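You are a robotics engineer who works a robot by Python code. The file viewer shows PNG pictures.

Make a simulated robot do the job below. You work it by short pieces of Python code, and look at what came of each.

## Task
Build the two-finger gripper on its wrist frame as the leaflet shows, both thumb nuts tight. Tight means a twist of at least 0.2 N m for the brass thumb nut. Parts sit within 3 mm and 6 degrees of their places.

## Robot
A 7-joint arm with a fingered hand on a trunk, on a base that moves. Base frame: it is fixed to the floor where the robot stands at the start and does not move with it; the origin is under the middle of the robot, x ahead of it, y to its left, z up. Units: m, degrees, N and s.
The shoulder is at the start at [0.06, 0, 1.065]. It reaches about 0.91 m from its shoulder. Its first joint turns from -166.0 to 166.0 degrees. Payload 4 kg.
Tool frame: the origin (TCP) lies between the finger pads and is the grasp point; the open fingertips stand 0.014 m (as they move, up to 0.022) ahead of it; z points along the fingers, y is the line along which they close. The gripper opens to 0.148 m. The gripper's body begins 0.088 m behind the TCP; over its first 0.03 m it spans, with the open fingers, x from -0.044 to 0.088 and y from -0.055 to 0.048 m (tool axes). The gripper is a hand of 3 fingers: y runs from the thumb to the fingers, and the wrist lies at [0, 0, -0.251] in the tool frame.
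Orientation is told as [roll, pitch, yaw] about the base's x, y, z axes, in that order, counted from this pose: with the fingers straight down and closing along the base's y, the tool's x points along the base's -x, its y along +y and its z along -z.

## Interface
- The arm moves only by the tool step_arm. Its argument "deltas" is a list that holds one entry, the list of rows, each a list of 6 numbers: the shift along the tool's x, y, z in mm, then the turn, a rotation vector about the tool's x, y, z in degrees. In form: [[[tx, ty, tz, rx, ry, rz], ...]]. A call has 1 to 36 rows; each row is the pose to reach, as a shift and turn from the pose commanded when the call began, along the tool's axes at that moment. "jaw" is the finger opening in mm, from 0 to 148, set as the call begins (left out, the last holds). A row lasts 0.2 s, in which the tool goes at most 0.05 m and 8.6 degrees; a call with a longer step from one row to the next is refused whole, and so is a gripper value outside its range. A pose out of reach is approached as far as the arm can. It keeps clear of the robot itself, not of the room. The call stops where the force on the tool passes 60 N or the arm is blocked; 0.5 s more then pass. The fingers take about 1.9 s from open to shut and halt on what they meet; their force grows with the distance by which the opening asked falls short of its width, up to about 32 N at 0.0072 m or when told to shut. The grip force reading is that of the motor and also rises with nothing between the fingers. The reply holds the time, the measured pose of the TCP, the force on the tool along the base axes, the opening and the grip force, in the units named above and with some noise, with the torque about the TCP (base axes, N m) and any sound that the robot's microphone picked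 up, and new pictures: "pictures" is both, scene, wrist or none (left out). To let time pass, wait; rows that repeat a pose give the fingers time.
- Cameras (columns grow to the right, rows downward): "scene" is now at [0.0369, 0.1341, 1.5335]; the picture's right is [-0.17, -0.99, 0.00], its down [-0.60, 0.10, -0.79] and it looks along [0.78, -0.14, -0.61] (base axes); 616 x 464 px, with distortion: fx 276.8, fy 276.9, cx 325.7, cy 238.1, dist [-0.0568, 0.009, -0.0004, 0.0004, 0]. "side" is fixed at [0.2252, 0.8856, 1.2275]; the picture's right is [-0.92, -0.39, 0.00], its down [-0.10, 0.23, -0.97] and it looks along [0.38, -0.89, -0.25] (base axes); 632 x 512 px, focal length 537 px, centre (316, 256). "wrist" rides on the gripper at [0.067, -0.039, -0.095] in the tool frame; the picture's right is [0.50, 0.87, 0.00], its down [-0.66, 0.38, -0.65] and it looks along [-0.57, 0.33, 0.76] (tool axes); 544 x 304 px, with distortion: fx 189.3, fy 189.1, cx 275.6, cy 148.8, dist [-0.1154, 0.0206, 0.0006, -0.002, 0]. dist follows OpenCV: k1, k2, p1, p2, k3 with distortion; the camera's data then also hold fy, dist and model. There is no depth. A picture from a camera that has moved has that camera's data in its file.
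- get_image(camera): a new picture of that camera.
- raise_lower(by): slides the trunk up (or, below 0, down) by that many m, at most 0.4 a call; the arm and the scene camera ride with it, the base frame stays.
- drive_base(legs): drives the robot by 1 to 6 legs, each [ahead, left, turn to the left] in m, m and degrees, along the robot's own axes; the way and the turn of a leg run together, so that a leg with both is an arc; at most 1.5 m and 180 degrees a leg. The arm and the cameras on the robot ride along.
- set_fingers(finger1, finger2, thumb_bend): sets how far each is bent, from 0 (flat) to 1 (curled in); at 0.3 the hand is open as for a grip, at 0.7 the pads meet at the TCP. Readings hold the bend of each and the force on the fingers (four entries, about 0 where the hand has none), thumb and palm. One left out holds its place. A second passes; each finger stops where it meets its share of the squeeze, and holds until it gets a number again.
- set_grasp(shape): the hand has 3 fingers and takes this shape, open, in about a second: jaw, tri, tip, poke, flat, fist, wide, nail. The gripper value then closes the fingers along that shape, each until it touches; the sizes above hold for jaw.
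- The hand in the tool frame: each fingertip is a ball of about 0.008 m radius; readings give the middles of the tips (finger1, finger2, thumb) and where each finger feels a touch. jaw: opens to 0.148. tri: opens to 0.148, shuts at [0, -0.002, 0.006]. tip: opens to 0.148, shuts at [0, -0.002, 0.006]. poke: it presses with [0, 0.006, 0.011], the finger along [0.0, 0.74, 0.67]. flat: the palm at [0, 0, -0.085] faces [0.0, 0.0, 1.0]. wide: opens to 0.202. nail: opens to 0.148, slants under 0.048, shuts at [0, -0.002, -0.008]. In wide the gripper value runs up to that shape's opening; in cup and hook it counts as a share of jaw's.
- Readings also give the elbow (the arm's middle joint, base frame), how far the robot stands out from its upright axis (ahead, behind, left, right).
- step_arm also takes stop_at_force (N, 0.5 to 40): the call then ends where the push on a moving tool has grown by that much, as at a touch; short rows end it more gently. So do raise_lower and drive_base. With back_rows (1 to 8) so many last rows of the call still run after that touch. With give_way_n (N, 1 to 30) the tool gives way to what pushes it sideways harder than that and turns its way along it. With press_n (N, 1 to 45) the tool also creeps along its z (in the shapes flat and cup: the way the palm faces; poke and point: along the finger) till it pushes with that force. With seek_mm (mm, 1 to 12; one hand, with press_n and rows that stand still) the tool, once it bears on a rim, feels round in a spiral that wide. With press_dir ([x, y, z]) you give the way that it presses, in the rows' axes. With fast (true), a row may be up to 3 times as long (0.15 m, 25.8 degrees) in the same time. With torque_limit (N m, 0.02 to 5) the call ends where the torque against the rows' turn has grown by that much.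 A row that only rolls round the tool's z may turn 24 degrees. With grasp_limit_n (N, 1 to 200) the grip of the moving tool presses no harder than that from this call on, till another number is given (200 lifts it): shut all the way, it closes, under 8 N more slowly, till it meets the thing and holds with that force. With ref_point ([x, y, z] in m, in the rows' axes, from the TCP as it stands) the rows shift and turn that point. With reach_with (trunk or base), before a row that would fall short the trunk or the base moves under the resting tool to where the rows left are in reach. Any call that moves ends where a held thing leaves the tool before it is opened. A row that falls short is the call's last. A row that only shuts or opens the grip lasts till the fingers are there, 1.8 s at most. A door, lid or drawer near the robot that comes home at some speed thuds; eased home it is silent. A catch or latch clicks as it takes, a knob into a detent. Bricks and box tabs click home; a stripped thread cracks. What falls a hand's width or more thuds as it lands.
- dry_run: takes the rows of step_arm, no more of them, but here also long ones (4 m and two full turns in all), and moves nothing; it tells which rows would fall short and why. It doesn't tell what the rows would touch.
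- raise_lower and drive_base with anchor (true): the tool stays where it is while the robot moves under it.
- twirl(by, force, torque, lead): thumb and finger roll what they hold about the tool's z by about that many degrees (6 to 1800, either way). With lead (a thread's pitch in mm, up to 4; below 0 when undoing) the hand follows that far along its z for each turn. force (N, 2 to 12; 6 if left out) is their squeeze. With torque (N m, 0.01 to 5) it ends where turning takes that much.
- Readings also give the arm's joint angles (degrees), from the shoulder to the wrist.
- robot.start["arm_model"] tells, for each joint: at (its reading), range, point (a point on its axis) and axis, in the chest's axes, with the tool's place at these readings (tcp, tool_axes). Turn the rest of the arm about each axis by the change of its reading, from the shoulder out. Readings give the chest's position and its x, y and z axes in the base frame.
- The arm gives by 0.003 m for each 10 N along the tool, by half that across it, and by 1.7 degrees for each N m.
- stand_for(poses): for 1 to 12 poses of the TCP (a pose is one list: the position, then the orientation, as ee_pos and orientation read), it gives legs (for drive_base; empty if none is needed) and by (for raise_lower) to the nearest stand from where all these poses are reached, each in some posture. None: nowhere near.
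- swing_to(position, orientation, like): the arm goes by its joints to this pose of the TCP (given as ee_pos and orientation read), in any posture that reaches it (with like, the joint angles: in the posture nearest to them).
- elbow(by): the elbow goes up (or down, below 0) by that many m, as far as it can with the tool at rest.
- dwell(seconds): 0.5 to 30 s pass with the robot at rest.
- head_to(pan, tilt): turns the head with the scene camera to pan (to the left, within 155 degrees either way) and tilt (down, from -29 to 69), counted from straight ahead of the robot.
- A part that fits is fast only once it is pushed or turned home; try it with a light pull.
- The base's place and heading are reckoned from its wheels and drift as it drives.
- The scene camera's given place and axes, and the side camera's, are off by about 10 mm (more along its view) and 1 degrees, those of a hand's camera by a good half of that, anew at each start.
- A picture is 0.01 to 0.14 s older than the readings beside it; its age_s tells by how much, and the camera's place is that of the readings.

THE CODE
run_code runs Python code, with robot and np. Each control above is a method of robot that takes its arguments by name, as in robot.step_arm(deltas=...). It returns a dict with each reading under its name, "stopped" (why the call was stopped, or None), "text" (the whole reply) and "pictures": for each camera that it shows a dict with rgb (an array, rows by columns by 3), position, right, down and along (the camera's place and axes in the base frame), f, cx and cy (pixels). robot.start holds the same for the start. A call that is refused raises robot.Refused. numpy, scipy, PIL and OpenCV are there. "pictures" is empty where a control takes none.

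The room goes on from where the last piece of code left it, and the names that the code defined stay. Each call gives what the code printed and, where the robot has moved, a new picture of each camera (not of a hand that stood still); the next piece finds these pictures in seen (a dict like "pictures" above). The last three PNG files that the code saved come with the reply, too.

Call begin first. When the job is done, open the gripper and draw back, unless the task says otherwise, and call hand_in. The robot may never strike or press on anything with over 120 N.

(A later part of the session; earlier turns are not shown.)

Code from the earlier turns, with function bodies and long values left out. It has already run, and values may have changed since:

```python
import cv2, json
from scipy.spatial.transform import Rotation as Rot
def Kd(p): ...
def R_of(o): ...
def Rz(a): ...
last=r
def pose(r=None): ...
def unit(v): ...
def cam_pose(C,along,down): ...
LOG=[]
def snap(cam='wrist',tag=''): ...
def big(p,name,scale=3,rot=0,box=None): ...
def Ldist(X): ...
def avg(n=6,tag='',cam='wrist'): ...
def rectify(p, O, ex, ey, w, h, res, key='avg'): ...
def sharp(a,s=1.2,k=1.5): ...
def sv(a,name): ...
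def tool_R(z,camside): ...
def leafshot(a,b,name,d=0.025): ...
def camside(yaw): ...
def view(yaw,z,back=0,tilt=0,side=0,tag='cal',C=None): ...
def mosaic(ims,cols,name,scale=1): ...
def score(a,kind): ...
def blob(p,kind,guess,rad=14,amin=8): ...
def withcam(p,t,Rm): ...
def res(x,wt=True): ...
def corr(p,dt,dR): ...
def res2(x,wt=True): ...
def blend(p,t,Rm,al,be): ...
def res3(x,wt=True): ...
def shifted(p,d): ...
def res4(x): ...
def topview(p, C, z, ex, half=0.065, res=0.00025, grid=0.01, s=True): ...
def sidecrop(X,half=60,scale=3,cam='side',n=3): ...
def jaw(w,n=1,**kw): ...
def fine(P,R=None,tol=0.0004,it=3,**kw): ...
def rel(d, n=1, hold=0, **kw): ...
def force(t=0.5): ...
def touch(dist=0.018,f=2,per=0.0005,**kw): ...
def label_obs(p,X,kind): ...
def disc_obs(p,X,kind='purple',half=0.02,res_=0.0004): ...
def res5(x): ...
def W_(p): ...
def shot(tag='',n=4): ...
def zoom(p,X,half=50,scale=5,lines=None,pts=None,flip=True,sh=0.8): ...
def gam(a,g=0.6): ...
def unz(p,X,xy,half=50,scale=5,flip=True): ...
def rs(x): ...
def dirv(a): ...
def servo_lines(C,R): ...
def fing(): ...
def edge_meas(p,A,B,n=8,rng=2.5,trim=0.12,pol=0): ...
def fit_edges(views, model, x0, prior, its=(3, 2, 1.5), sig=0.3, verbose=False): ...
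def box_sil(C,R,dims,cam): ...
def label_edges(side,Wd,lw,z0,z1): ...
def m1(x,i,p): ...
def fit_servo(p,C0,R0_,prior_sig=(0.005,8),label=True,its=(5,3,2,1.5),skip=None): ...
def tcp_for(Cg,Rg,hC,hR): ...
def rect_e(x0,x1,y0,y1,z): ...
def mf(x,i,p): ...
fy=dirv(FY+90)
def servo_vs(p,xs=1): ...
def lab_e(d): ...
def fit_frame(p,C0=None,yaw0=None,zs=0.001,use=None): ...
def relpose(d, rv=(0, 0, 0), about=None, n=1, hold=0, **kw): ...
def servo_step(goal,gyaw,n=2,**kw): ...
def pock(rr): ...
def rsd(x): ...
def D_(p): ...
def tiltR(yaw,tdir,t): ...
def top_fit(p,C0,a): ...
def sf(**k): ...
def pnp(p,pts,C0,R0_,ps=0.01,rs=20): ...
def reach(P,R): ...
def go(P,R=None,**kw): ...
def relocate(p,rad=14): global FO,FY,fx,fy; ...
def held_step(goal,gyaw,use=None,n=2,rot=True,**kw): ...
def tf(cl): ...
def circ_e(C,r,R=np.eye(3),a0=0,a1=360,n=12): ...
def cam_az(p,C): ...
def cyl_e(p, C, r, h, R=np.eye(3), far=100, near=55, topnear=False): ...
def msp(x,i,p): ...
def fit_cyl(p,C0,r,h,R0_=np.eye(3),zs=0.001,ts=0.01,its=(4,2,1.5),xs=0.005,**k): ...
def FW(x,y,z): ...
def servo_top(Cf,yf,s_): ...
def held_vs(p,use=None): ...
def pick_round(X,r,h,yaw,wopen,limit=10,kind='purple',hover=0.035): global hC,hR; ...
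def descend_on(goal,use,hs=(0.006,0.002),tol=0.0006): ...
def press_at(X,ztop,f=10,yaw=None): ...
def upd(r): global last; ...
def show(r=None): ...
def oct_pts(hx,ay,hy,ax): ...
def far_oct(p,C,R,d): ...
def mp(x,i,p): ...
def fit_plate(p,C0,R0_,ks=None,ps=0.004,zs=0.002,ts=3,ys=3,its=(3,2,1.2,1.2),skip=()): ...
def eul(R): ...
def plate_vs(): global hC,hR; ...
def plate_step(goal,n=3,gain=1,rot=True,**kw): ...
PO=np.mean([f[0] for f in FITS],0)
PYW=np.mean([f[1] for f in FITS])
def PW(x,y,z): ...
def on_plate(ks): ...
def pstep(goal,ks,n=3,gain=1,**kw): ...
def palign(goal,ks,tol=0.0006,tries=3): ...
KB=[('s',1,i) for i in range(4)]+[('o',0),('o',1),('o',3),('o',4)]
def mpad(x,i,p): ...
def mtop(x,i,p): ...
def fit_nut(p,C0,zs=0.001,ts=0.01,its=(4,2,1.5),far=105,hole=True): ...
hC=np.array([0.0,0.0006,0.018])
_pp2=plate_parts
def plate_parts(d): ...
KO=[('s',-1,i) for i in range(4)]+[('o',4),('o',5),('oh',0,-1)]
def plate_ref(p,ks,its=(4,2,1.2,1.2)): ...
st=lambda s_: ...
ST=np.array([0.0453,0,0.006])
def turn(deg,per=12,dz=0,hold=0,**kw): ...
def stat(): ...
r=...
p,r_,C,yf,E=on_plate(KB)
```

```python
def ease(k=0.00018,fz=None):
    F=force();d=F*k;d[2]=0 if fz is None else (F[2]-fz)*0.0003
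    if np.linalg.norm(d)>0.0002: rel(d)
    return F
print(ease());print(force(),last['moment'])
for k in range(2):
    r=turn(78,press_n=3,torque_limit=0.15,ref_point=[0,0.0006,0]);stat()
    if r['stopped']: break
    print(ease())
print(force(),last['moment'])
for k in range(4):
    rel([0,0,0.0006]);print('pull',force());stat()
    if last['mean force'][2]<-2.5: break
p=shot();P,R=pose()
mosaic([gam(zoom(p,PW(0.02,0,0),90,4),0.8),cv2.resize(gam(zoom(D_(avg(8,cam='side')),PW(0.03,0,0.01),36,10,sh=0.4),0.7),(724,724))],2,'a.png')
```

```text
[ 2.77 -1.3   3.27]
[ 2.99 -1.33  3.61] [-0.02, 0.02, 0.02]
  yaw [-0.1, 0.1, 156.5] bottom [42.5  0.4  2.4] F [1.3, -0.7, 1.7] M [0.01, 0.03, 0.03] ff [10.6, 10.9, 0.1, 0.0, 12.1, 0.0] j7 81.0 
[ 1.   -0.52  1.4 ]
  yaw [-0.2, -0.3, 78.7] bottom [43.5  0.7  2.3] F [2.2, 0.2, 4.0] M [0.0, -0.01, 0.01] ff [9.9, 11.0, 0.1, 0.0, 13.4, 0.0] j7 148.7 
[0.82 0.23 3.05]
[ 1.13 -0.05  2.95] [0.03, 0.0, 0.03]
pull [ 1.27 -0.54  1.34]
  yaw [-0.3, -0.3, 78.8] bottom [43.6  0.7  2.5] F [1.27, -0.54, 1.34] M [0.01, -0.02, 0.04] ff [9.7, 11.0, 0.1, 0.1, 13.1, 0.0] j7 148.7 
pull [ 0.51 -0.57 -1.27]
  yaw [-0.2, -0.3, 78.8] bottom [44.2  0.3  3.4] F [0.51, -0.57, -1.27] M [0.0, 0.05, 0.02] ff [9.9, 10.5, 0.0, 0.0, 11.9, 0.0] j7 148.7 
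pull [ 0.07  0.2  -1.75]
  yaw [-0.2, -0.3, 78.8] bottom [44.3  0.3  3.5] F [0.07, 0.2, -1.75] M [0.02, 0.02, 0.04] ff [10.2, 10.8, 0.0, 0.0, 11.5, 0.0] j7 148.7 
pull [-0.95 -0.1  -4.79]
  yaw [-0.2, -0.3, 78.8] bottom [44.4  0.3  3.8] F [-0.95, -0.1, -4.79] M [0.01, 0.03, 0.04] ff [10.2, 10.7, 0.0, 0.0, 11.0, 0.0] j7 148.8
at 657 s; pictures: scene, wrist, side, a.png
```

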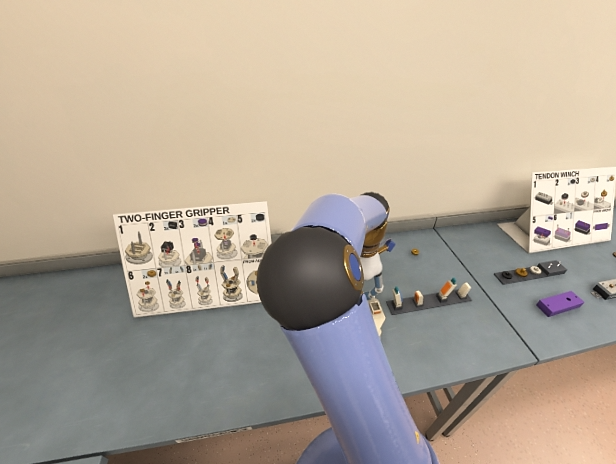

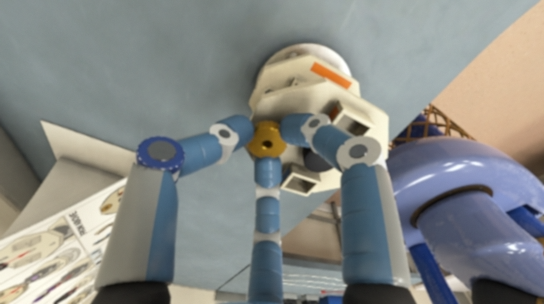

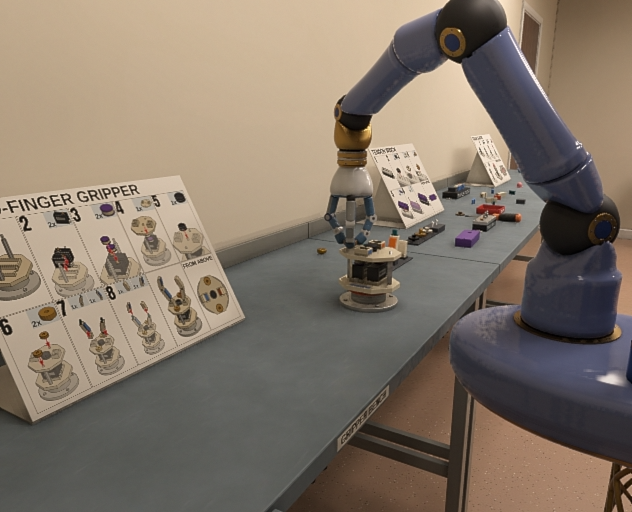

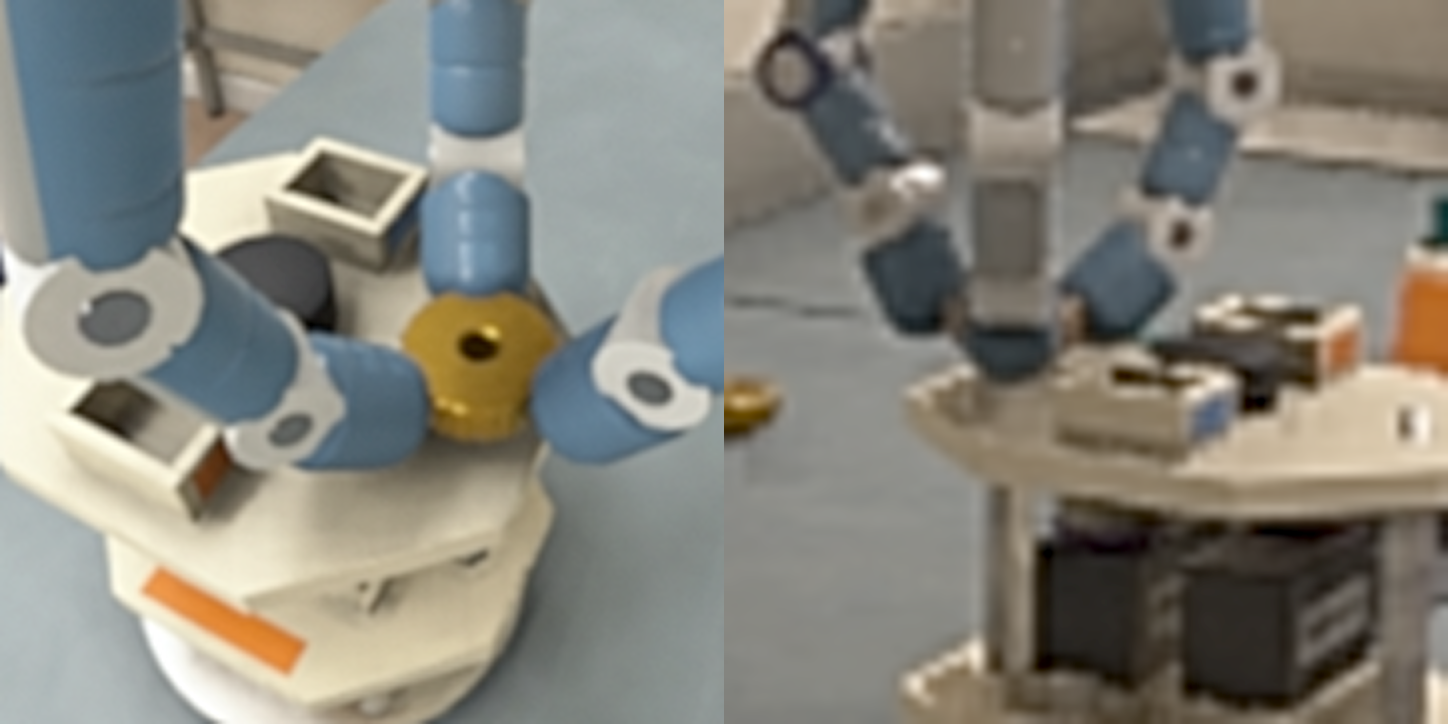

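```python
ease(fz=0)
def yawnow(): return last['orientation'][2]
def regrip(yaw_delta,ztcp,stud,limit=12,wopen=36):
    # release, wind back, centre on the nut by camera, grip ; ztcp: TCP height over the plate
    jaw(wopen,1);rel([0,0,0.005],2)
    turn(-yaw_delta,per=20)
    P,R=pose();y=yawnow();T=PW(stud[0],stud[1],ztcp)
    relpose([T[0]-P[0],T[1]-P[1],0],Rot.from_matrix(R_of([0,0,y])@R.T).as_rotvec(degrees=True))
    P,R=pose();rel([0,0,T[2]-P[2]],3,stop_at_force=3)
    if last['stopped']: show()
    p=shot();P,R=pose();C,_,E=fit_nut(p,np.array([T[0],T[1],nut_top+PO[2]]),zs=0.001,far=100);print('  nut top',np.round(Rz(PYW).T@(C-PO)*1000,1),'in tool',np.round(R.T@(C-P)*1000,1))
    d=C-P;d[2]=0
    if np.linalg.norm(d)>0.0008: rel(0.7*d)
    jaw(0,2,grasp_limit_n=limit);F=ease(fz=0);print('  grip',np.round(F,1),last['finger forces'],[t and t[2] for t in last['touch']])
    return p,C,E
def stroke(total,tl=0.1,part=80,pn=2):
    n=int(np.ceil(total/part))
    for k in range(n):
        r=turn(total/n,press_n=pn,torque_limit=tl,ref_point=[0,0.0004,0]);stat()
        if r['stopped']: return r
        ease()
nut_top=0.018
p,C,E=regrip(325,0.0215,ST);z0=gam(zoom(p,C,60,4,E),0.8)
stroke(325)
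p=shot();mosaic([z0,gam(zoom(p,C,60,4),0.8)],2,'a.png')
```

```text
nut top [43.8 -0.  17.6] in tool [0.9 1.3 1.1]
  grip [ 0.7 -0.1 -0.2] [9.8, 9.7, 0.1, 0.0, 10.5, 0.0] [0.0054, 0.0048, 0.0048]
  yaw [-0.2, -0.1, -21.3] bottom [44.9  1.3  0.6] F [-0.6, -0.9, 0.7] M [-0.02, 0.03, 0.03] ff [10.6, 10.6, 0.0, 0.0, 11.1, 0.0] j7 -87.4 
  yaw [0.2, -0.3, -86.4] bottom [44.9  1.1  0.4] F [0.1, 0.6, 1.1] M [-0.02, 0.01, 0.03] ff [10.7, 10.5, 0.0, 0.0, 11.1, 0.0] j7 -25.5 
  yaw [0.3, 0.3, -151.6] bottom [45.9  1.1  0.8] F [-0.4, 0.4, 1.2] M [-0.02, -0.01, 0.06] ff [10.0, 10.8, 0.1, 0.0, 11.2, 0.0] j7 35.5 
  yaw [0.1, 0.2, 143.8] bottom [45.6  1.2  0.6] F [0.8, -1.2, 1.4] M [0.01, 0.04, 0.01] ff [11.3, 10.4, 0.0, 0.0, 10.8, 0.1] j7 95.0 
  yaw [-0.4, -0.1, 78.8] bottom [43.6 -0.4 -0.8] F [-1.0, -0.1, 0.7] M [-0.02, -0.01, 0.03] ff [11.2, 11.1, 0.0, 0.0, 10.9, 0.0] j7 151.9
at 679 s; pictures: scene, wrist, side, a.png
```

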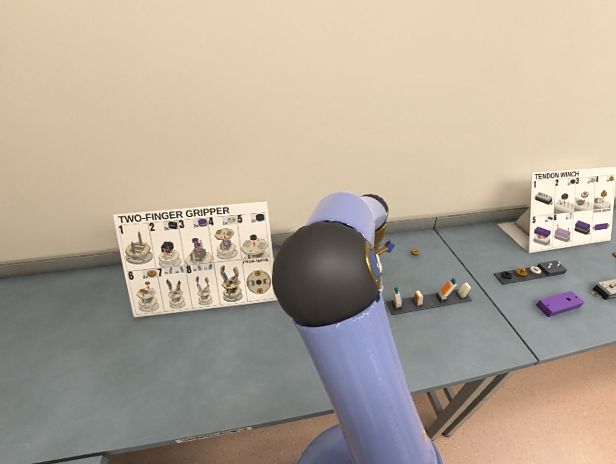

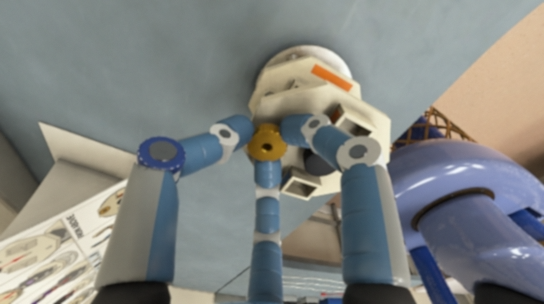

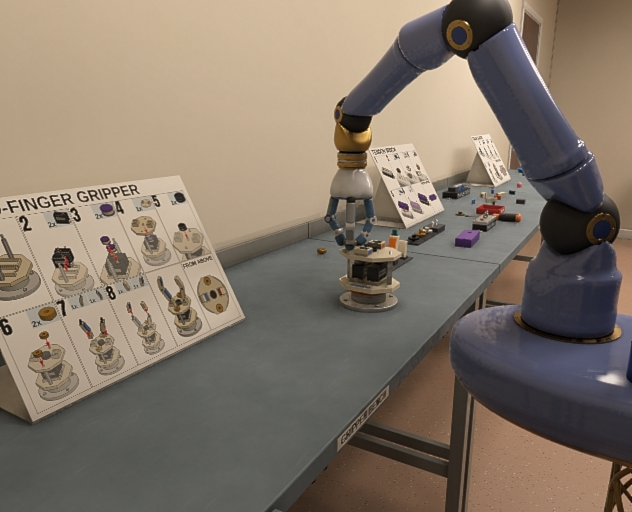

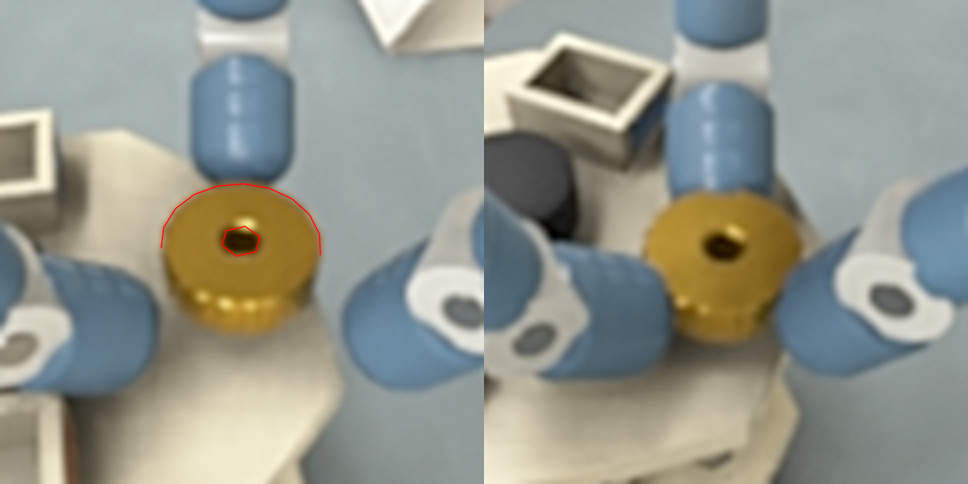

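```python
def nut_height(p,stud,ks):
    Cp,yf,E=plate_ref(p,ks);C0=Cp+Rz(yf)@[stud[0],stud[1],nut_top];C,_,E2=fit_nut(p,C0,zs=0.001,far=100)
    o_=p['position'];d=C-o_;t=((C0-o_)[:2]@d[:2])/(d[:2]@d[:2]);X=o_+t*d;r_=Rz(yf).T@(X-Cp)
    print('  nut top on plate',np.round(r_*1000,2),'tcp height',round((p['tcp'][0][2]-Cp[2])*1000,1));return r_[2],E+E2
nut_height(W_(LOG[-2]),ST,KO)
nut_top=0.0168
p,C,E=regrip(325,0.021,ST);h,E=nut_height(p,ST,KO);z0=gam(zoom(p,C,90,3,E),0.8)
r=stroke(325);print(force(),last['moment'])
p=shot();mosaic([z0,gam(zoom(p,C,90,3),0.8)],2,'a.png')
```

```text
nut top on plate [44.    0.29 15.66] tcp height 17.3
  nut top [44.   1.4 17.4] in tool [-0.3  0.7  4.4]
  grip [-0.4  0.1 -0.5] [7.9, 7.8, 0.0, 0.0, 7.2, 0.0] [0.0062, 0.0062, 0.0062]
  nut top on plate [44.71  0.13 16.18] tcp height 20.1
  yaw [-0.3, -0.3, -21.4] bottom [44.8  0.7  1.7] F [0.0, 0.1, 1.0] M [0.0, 0.02, 0.01] ff [8.5, 8.7, 0.0, 0.0, 8.2, 0.0] j7 -85.2 
  yaw [0.2, -0.3, -86.7] bottom [45.4  0.3  0.8] F [-0.4, 0.0, 3.5] M [0.02, 0.02, 0.04] ff [9.0, 9.3, 0.0, 0.0, 9.2, 0.0] j7 -23.1 
  yaw [0.1, 0.1, -151.2] bottom [45.6 -0.2  0.9] F [-0.1, -0.5, 1.6] M [-0.01, 0.0, 0.01] ff [8.4, 8.6, 0.1, 0.1, 8.2, 0.0] j7 37.8 
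  yaw [-0.1, 0.5, 143.8] bottom [46.1  0.8 -0.7] F [0.1, -0.5, 1.7] M [0.0, 0.0, 0.02] ff [10.2, 10.3, 0.0, 0.0, 9.4, 0.0] j7 97.9 
  yaw [-0.2, 0.1, 78.6] bottom [45.2  0.2  0.7] F [0.0, 0.6, 2.1] M [0.01, -0.02, 0.02] ff [9.2, 9.5, 0.1, 0.1, 9.6, 0.1] j7 156.5 
[ 0.05 -0.22  1.82] [0.02, 0.01, 0.03]
at 699 s; pictures: scene, wrist, side, a.png
```

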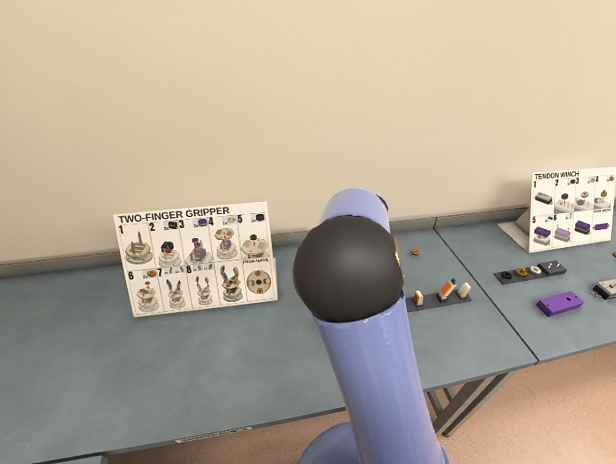

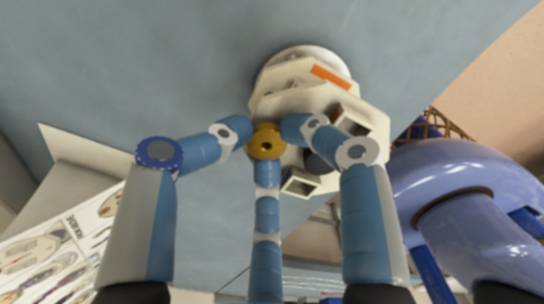

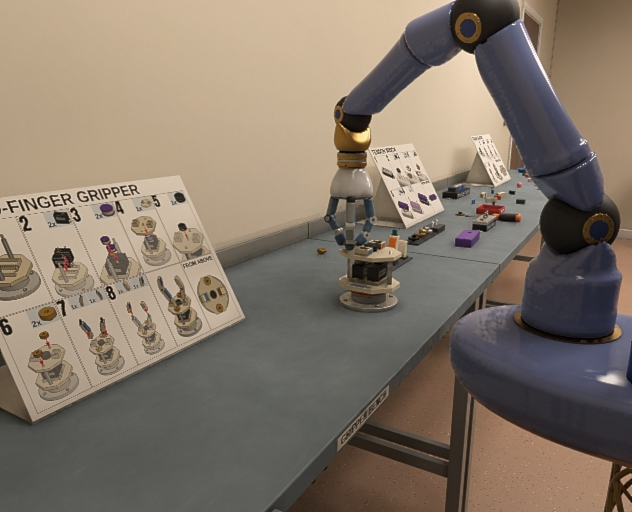

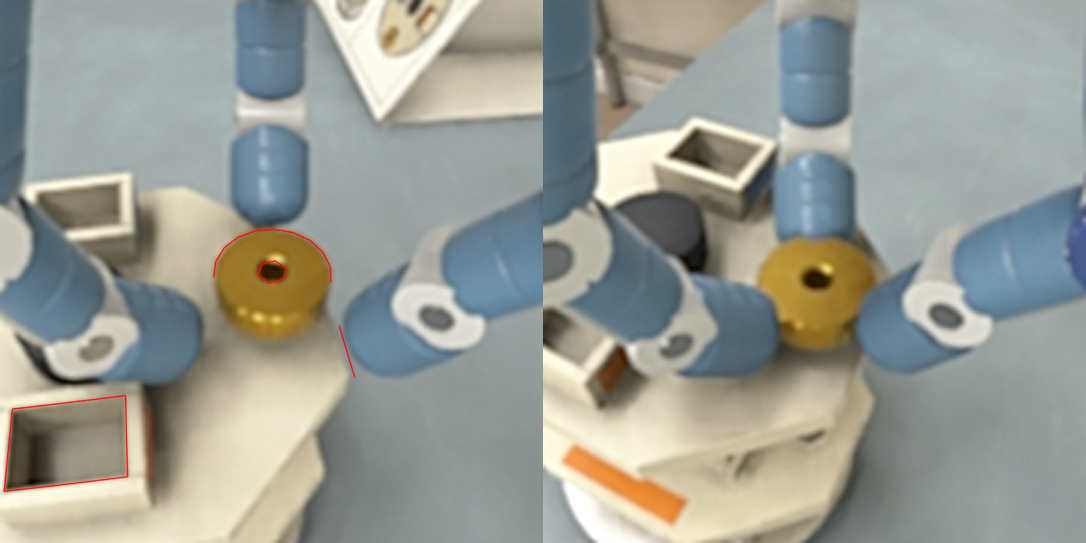

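```python
nut_top=0.0153
p,C,E=regrip(325,0.020,ST);h,E=nut_height(p,ST,KO);z0=gam(zoom(p,C,90,3,E),0.8)
r=stroke(325);print(force(),last['moment'])
p=shot();mosaic([z0,gam(zoom(p,C,90,3),0.8)],2,'a.png')
```

```text
nut top [43.7  0.2 15.6] in tool [-0.7  0.9  2.5]
  grip [ 1.   0.2 -0.3] [11.3, 11.0, 0.0, 0.0, 9.1, 0.0] [0.0063, 0.006, 0.005]
  nut top on plate [45.    0.06 15.58] tcp height 17.9
  yaw [0.1, 0.2, -21.3] bottom [45.4  1.2  0.3] F [0.2, 2.3, 2.5] M [0.01, 0.02, 0.02] ff [11.8, 12.0, 0.0, 0.1, 10.0, 0.0] j7 -85.1 
  yaw [0.0, -0.1, -86.6] bottom [46.   1.2  0.3] F [3.4, -0.3, -0.1] M [-0.04, -0.06, 0.04] ff [11.5, 12.9, 0.1, 0.1, 8.7, 0.0] j7 -22.5 
  yaw [0.1, 0.2, -151.4] bottom [46.   1.  -2.3] F [-0.6, -0.8, 2.4] M [-0.01, -0.03, 0.02] ff [11.6, 11.9, 0.0, 0.0, 9.8, 0.0] j7 38.5 
  yaw [0.0, -0.3, 143.5] bottom [45.1 -0.  -1.7] F [0.0, -0.7, 2.0] M [-0.02, 0.03, 0.01] ff [12.0, 13.0, 0.1, 0.0, 10.4, 0.1] j7 99.0 
  yaw [0.0, -0.1, 78.7] bottom [44.4  0.3 -2.2] F [-1.5, -2.0, 2.8] M [-0.01, 0.04, 0.01] ff [12.4, 11.2, 0.0, 0.0, 9.9, 0.0] j7 157.6 
[-0.94 -1.44  3.43] [0.0, 0.03, -0.03]
at 722 s; pictures: scene, wrist, side, a.png
```

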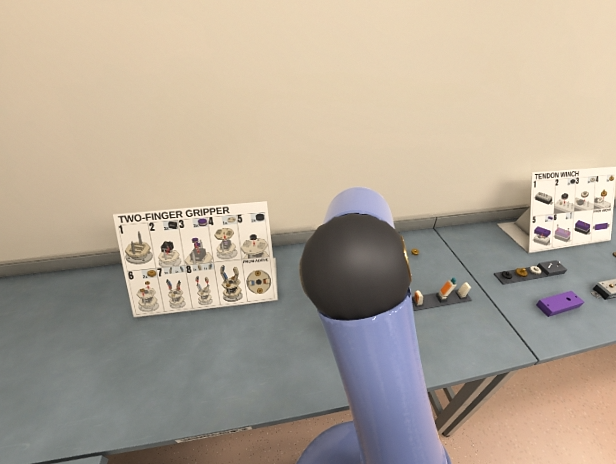

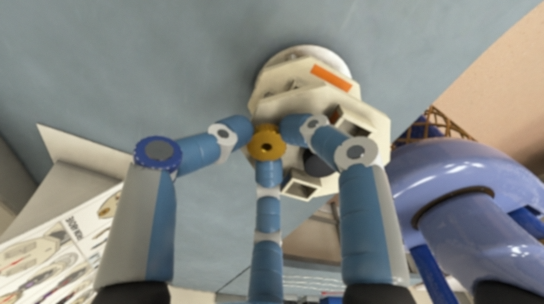

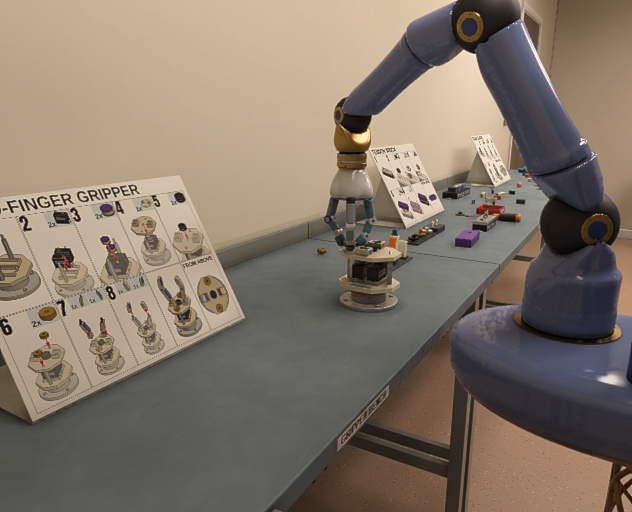

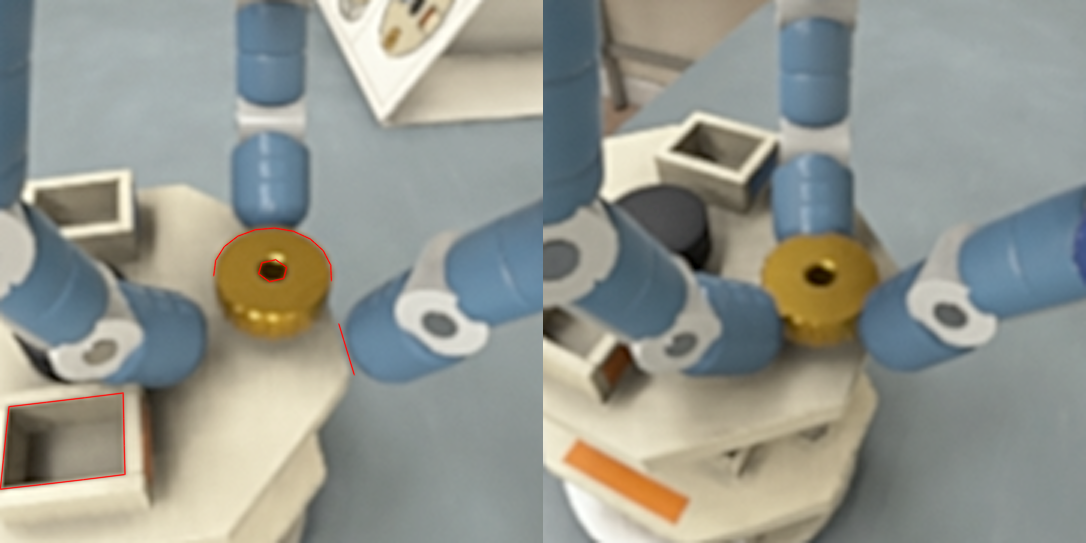

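```python
nut_top=0.0149
p,C,E=regrip(325,0.0205,ST);h,E=nut_height(p,ST,KO);z0=gam(zoom(p,C,90,3,E),0.8)
r=stroke(325);print(force(),last['moment'])
p=shot();mosaic([z0,gam(zoom(p,C,90,3),0.8)],2,'a.png')
```

```text
nut top [44.3  0.1 15.4] in tool [-0.2  1.5  6.3]
  grip [0.9 0.2 0.2] [9.2, 10.5, 0.0, 0.1, 11.1, 0.0] [0.0061, 0.0055, 0.0056]
  nut top on plate [45.55 -0.05 14.69] tcp height 21.8
  yaw [0.1, -0.2, -21.5] bottom [44.6  1.   2.2] F [-1.1, -0.1, 2.6] M [0.06, 0.02, 0.08] ff [7.4, 8.0, 0.0, 0.0, 8.5, 0.1] j7 -83.2 
  yaw [0.1, 0.1, -86.3] bottom [45.8  0.1  2. ] F [0.6, -0.3, 1.2] M [0.05, -0.02, 0.05] ff [9.5, 10.5, 0.0, 0.0, 11.0, 0.0] j7 -21.3 
  yaw [0.0, 0.3, -151.4] bottom [44.7 -0.2  5.6] F [0.2, 0.0, 9.2] M [0.06, 0.01, 0.1] ff [10.9, 10.3, 0.1, 0.0, 13.1, 0.0] j7 40.7 
  yaw [-0.2, 0.1, 144.0] bottom [45.   1.   7.2] F [0.8, -0.4, -0.1] M [0.02, 0.0, 0.16] ff [8.7, 9.6, 0.1, 0.0, 6.9, 0.0] j7 101.5 
  yaw [-0.3, -0.3, 79.0] bottom [46.1 -0.6  6. ] F [5.3, -1.6, -0.2] M [0.0, -0.18, 0.21] ff [12.7, 12.4, 0.0, 0.0, 15.8, 0.0] j7 161.2 
[ 2.73 -1.2   0.55] [0.0, -0.13, 0.16]
at 744 s; pictures: scene, wrist, side, a.png
```

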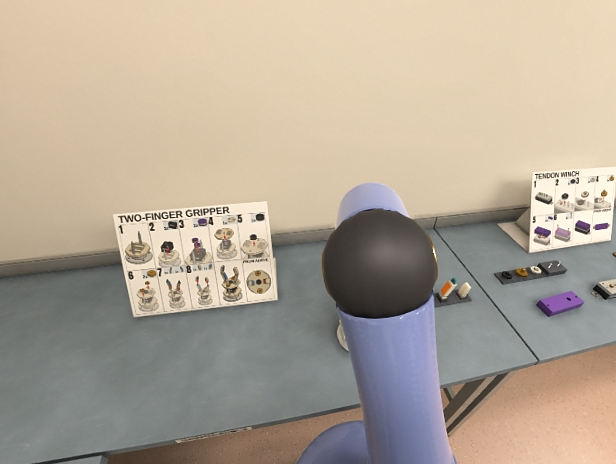

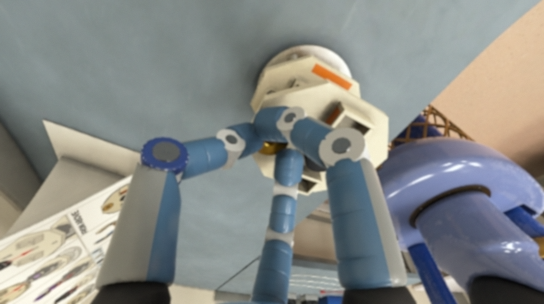

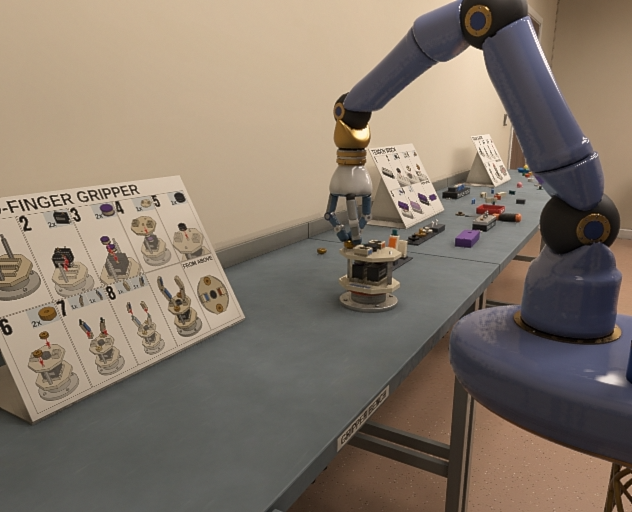

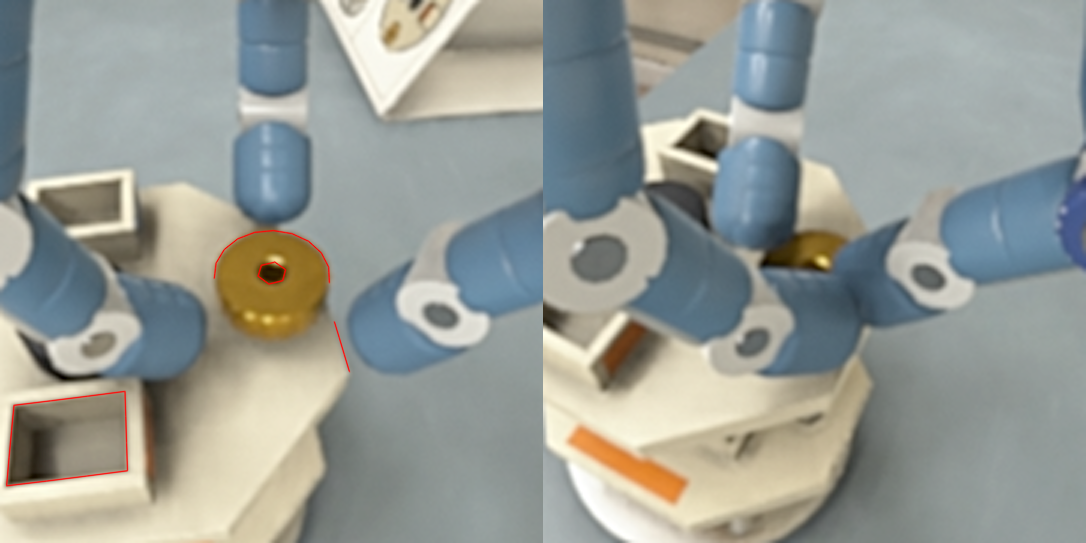

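```python
fing()
turn(-15);jaw(36,2);fing()
nut_top=0.0145
p,C,E=regrip(250,0.0170,ST,limit=25);h,E=nut_height(p,ST,[('s',1,i) for i in range(4)]+[('s',-1,i) for i in range(4)]+[('o',5),('o',3)]);fing();stat()
z0=gam(zoom(p,C,90,3,E),0.8)
p=shot();mosaic([z0,gam(zoom(p,C,90,3),0.8)],2,'a.png')
```

```text
w 0.0211 gf 12.1 ff [12.0, 13.2, 0.1, 0.0, 14.3, 0.1] tips [[0.0138, -0.007, 0.0011], [-0.0036, 0.0184, 0.002], [-0.0006, -0.0112, 0.0006]] touch [[0.0106, -0.0066, 0.0094], [-0.0025, 0.0149, 0.0109], [-0.0006, -0.0103, 0.0092]] F [2.73, -1.2, 0.55]
  w 0.0371 gf 0.0 ff [0.0, 0.1, 0.0, 0.0, 0.0, 0.0] tips [[0.0229, 0.0126, 0.006], [-0.0221, 0.013, 0.0059], [0.0001, -0.0259, 0.0064]] touch None F [-0.32, -0.43, 0.89]
  nut top [46.  -0.2 13.8] in tool [0.1 0.1 4.1]
  grip [ 0.4  2.1 -0.1] [20.9, 21.6, 0.1, 0.1, 20.8, 0.1] [0.0061, 0.005, 0.0049]
  nut top on plate [45.18  0.37 14.04] tcp height 18.2
  w 0.0232 gf 25.1 ff [20.9, 21.6, 0.1, 0.1, 20.8, 0.1] tips [[0.0157, 0.0092, 0.0053], [-0.0142, 0.0088, 0.005], [-0.0001, -0.0182, 0.0066]] touch [[0.0108, 0.0067, 0.0061], [-0.0106, 0.0059, 0.005], [-0.0003, -0.0128, 0.0049]] F [-0.8, 1.1, -2.8]
  yaw [-0.2, 0.0, -16.0] bottom [45.7  1.3 -0.2] F [-0.8, 1.1, -2.8] M [0.0, -0.04, 0.01] ff [20.9, 21.6, 0.1, 0.1, 20.8, 0.1] j7 -87.1
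at 755 s; pictures: scene, wrist, side, a.png
```

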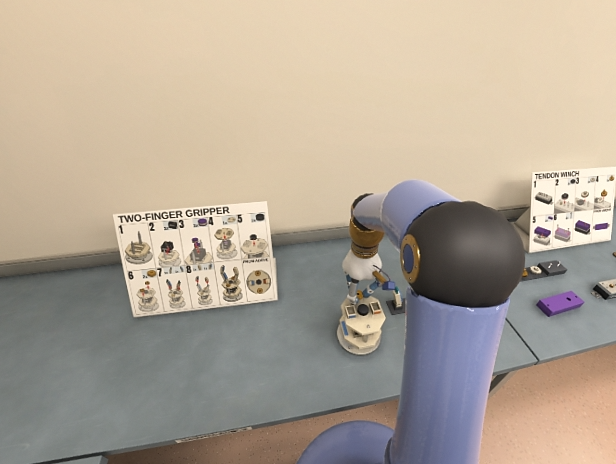

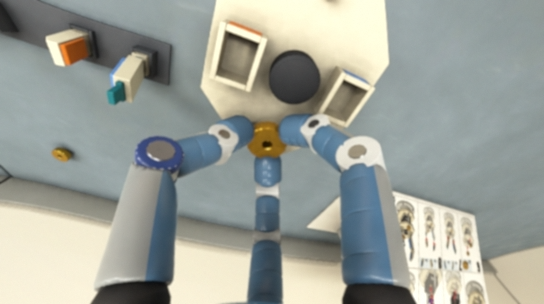

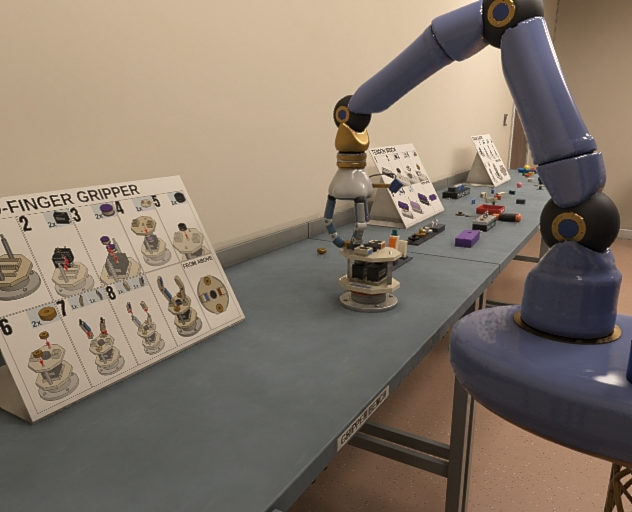

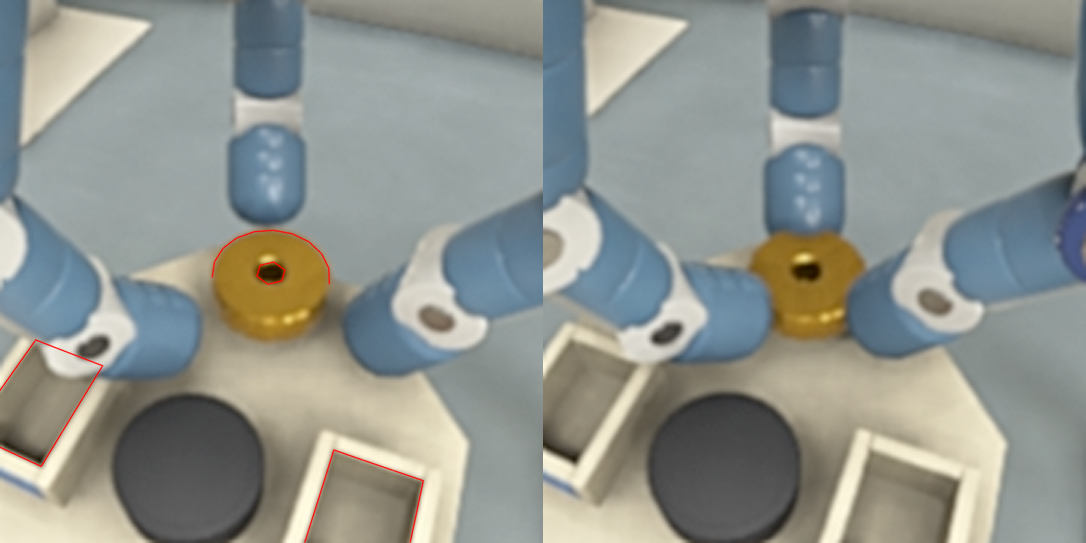

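```python
def mom(n=6):
    M=[];F=[]
    for i in range(n): r=upd(robot.dwell(seconds=0.5));M.append(r['moment']);F.append(r['mean force'])
    return np.mean(M,0),np.mean(F,0)
jaw(34,1);turn(8);rel([0,0,-0.0028],3,stop_at_force=2);show();M0,F0=mom(12);print('zero',M0,F0)
p=shot();P,R=pose();C,_,E=fit_nut(p,P+R@[0,0,0.0015],zs=0.001,far=100);print(R.T@(C-P))
jaw(0,2,grasp_limit_n=28);ease(fz=0);fing()
def tighten(target=0.3,maxdeg=36,step=3):
    tot=0
    while tot<maxdeg:
        turn(step);tot+=step;M,F=mom(3);print(tot,'yaw',yawnow(),'Mz %.3f'%(M[2]-M0[2]),np.round(M[:2],2),np.round(F,1),np.round(np.array(last['fingertips'])[:,:2]*1000,1).tolist(),last['finger forces'][0:2])
        if M[2]-M0[2]>target: break
    return M[2]-M0[2]
tighten(0.29)
p=shot();sv(gam(zoom(p,C,90,4),0.8),'a.png')
```

```text
t 758.2 pos [0.5811, -0.1295, 0.9766] ori [-0.2, 0.0, -24.1] F [0.1, 0.3, 0.7] M [0.02, 0.02, 0.01] w 0.0345 gf 0.0 stop 
zero [0.0017 0.0008 0.0008] [ 0.0517 -0.1125  0.2525]
[-0.0005  0.0004  0.0014]
  w 0.0249 gf 27.7 ff [23.9, 23.7, 0.0, 0.0, 25.9, 0.1] tips [[0.0162, 0.0088, 0.0051], [-0.0155, 0.0101, 0.0046], [-0.0006, -0.0181, 0.0051]] touch [[0.0109, 0.0068, 0.0059], [-0.0121, 0.0068, 0.0052], [0.0011, -0.0134, 0.0049]] F [-2.6, -2.1, -1.0]
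3 yaw -26.7 Mz 0.239 [-0.  0.] [-1.  -1.2 -0.7] [[16.1, 9.4], [-15.5, 10.1], [-0.6, -18.1]] [25.5, 24.9]
6 yaw -29.9 Mz 0.266 [-0.01 -0.01] [-2.4 -2.2 -1.4] [[15.5, 8.6], [-16.0, 9.1], [-0.6, -18.1]] [24.5, 26.4]
9 yaw -32.6 Mz 0.276 [0.01 0.01] [-1.3 -0.  -1. ] [[15.5, 8.6], [-16.0, 9.1], [-0.6, -18.1]] [25.2, 26.9]
12 yaw -35.8 Mz 0.289 [-0.03  0.01] [-2.  -1.8 -0.7] [[15.5, 8.6], [-16.0, 9.1], [-0.6, -18.1]] [24.6, 26.3]
15 yaw -38.6 Mz 0.253 [-0.02  0.02] [-3.1 -2.4 -0.8] [[15.0, 7.7], [-14.2, 9.5], [-0.6, -18.1]] [24.6, 26.6]
18 yaw -41.9 Mz 0.159 [-0.03  0.03] [ 0.7  1.  -0.3] [[10.7, 11.8], [-14.8, 9.4], [0.1, -19.8]] [23.4, 22.9]
21 yaw -45.1 Mz 0.069 [0.02 0.01] [ 3.7  2.1 -0. ] [[12.2, 9.8], [-14.3, 9.1], [0.1, -19.8]] [22.5, 21.9]
24 yaw -48.5 Mz -0.037 [ 0.05 -0.02] [ 4.5 -1.   0. ] [[15.4, 8.1], [-16.6, 4.9], [0.1, -19.8]] [26.7, 19.8]
27 yaw -51.6 Mz -0.117 [ 0.04 -0.04] [ 4.6 -1.4  0.2] [[17.2, 6.1], [-15.7, 5.9], [0.0, -18.7]] [27.2, 18.6]
30 yaw -54.2 Mz -0.028 [ 0.04 -0.01] [ 3.3 -3.3 -0. ] [[17.2, 6.1], [-15.0, 7.5], [0.0, -18.7]] [26.5, 19.4]
33 yaw -57.3 Mz 0.053 [ 0.02 -0.09] [ 3.1 -1.3  0.1] [[17.1, 7.0], [-14.9, 7.8], [-0.1, -18.4]] [27.6, 21.2]
36 yaw -59.9 Mz 0.179 [ 0.03 -0.09] [ 2.  -2.6  0.1] [[15.9, 7.5], [-14.9, 7.8], [-0.1, -18.4]] [26.7, 23.0]
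at 792 s; pictures: scene, wrist, side, a.png
```

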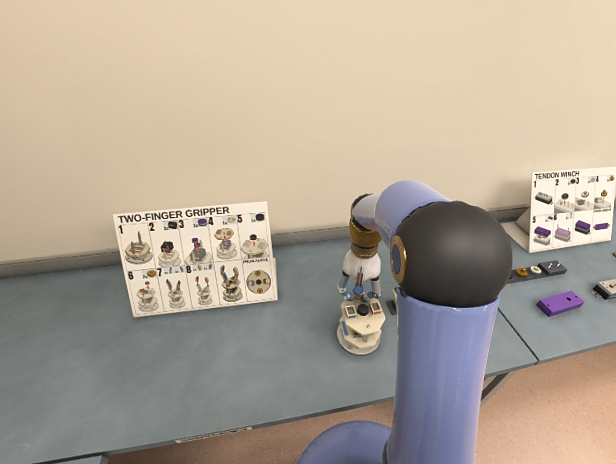

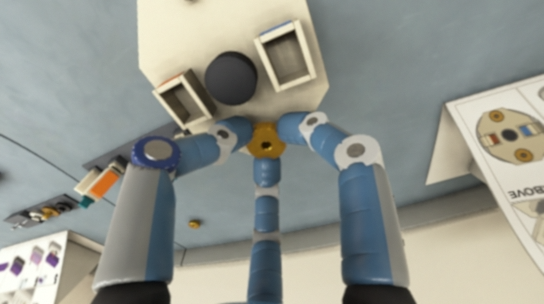

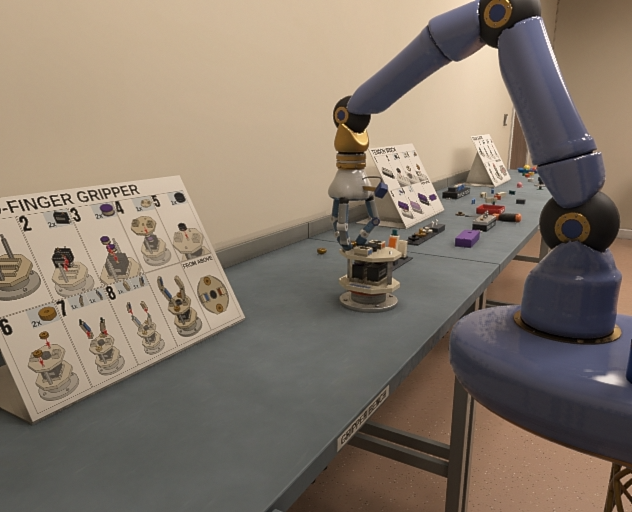

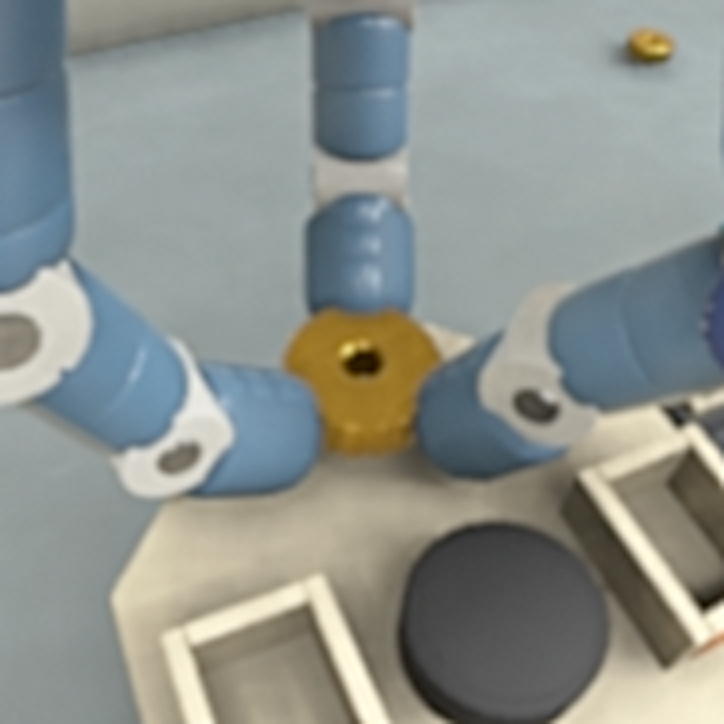

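```python
def tighten(target=0.27,maxdeg=15,step=1.5):
    tot=0;best=0
    while tot<maxdeg:
        turn(step);tot+=step;M,F=mom(3);m=M[2]-M0[2];print(tot,'yaw',yawnow(),'Mz %.3f'%m,np.round(M[:2],2),np.round(F,1),np.round(np.array(last['fingertips'])[:,:2]*1000,1).tolist(),last['finger forces'][0:2])
        if m>target or m<best-0.04: break
        best=max(best,m)
    return m
jaw(34,1);fing();turn(-30);jaw(0,2,grasp_limit_n=32);ease(fz=0);fing();print(mom(3))
tighten(0.28)
print(mom(8))
```

```text
w 0.0311 gf 0.2 ff [0.4, 0.1, 0.0, 0.1, 0.1, 0.0] tips [[0.0204, 0.0091, 0.0051], [-0.0187, 0.0103, 0.0052], [0.0004, -0.0205, 0.0052]] touch [[0.0156, 0.0119, 0.0157], None, None] F [0.68, -0.83, -0.37]
  w 0.0246 gf 32.0 ff [27.6, 26.9, 0.0, 0.0, 30.0, 0.0] tips [[0.0167, 0.0078, 0.004], [-0.0151, 0.0095, 0.0055], [-0.0004, -0.0165, 0.0039]] touch [[0.0111, 0.006, 0.0035], [-0.012, 0.0076, 0.0044], [0.0002, -0.0139, 0.0045]] F [-2.2, -2.9, 0.3]
(array([-0.0167, -0.0033,  0.0333]), array([-1.4167, -2.74  , -0.15  ]))
1.5 yaw -31.7 Mz 0.102 [0.02 0.  ] [-1.1 -0.6 -0.3] [[16.7, 7.8], [-14.9, 9.9], [-0.4, -16.5]] [28.6, 27.5]
3.0 yaw -32.9 Mz 0.176 [0.02 0.  ] [-1.7  0.1 -0.2] [[16.7, 7.8], [-15.2, 9.7], [-0.4, -16.5]] [29.2, 27.4]
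4.5 yaw -34.5 Mz 0.223 [0.02 0.02] [-3.3  0.6 -2.9] [[16.3, 8.0], [-15.3, 8.9], [-0.4, -16.5]] [30.1, 26.9]
6.0 yaw -35.3 Mz 0.319 [0.01 0.02] [-2.  -1.4 -3.1] [[16.3, 8.0], [-15.9, 9.2], [-0.2, -17.3]] [28.3, 27.8]
(array([-0.0088,  0.0225,  0.2925]), array([-2.2612, -1.5162, -2.5325]))
at 811 s; pictures: scene, wrist, side
```

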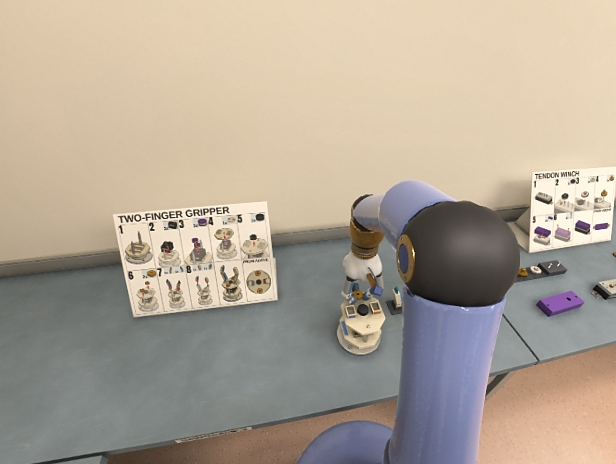

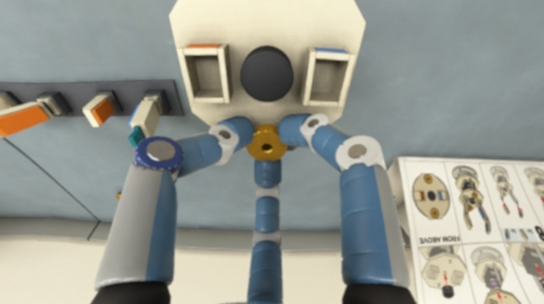

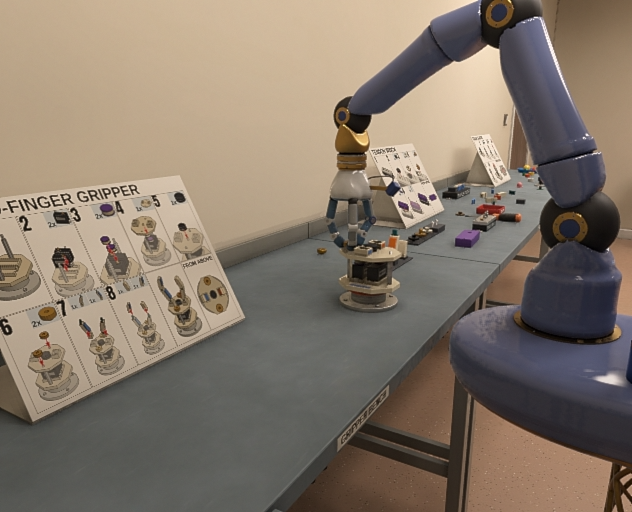

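```python
jaw(36,1);rel([0,0,0.05],6,stop_at_force=3);show()
go([0.55,0.05,1.04],[0,0,-37])
r=upd(robot.head_to(pan=-35,tilt=55));ps=r['pictures']['scene'];big(ps,'a.png',2)
print({k:ps[k] for k in('position','along')})
```

```text
t 815.5 pos [0.5807, -0.1321, 1.0272] ori [0.0, 0.0, -36.1] F [-0.2, -1.2, 0.4] M [-0.01, 0.0, 0.01] w 0.0358 gf 0.1 stop 
{'position': array([0.1329, 0.0881, 1.508 ]), 'along': array([ 0.412 , -0.399 , -0.8192])}
at 819 s; pictures: scene, wrist, side, a.png
```

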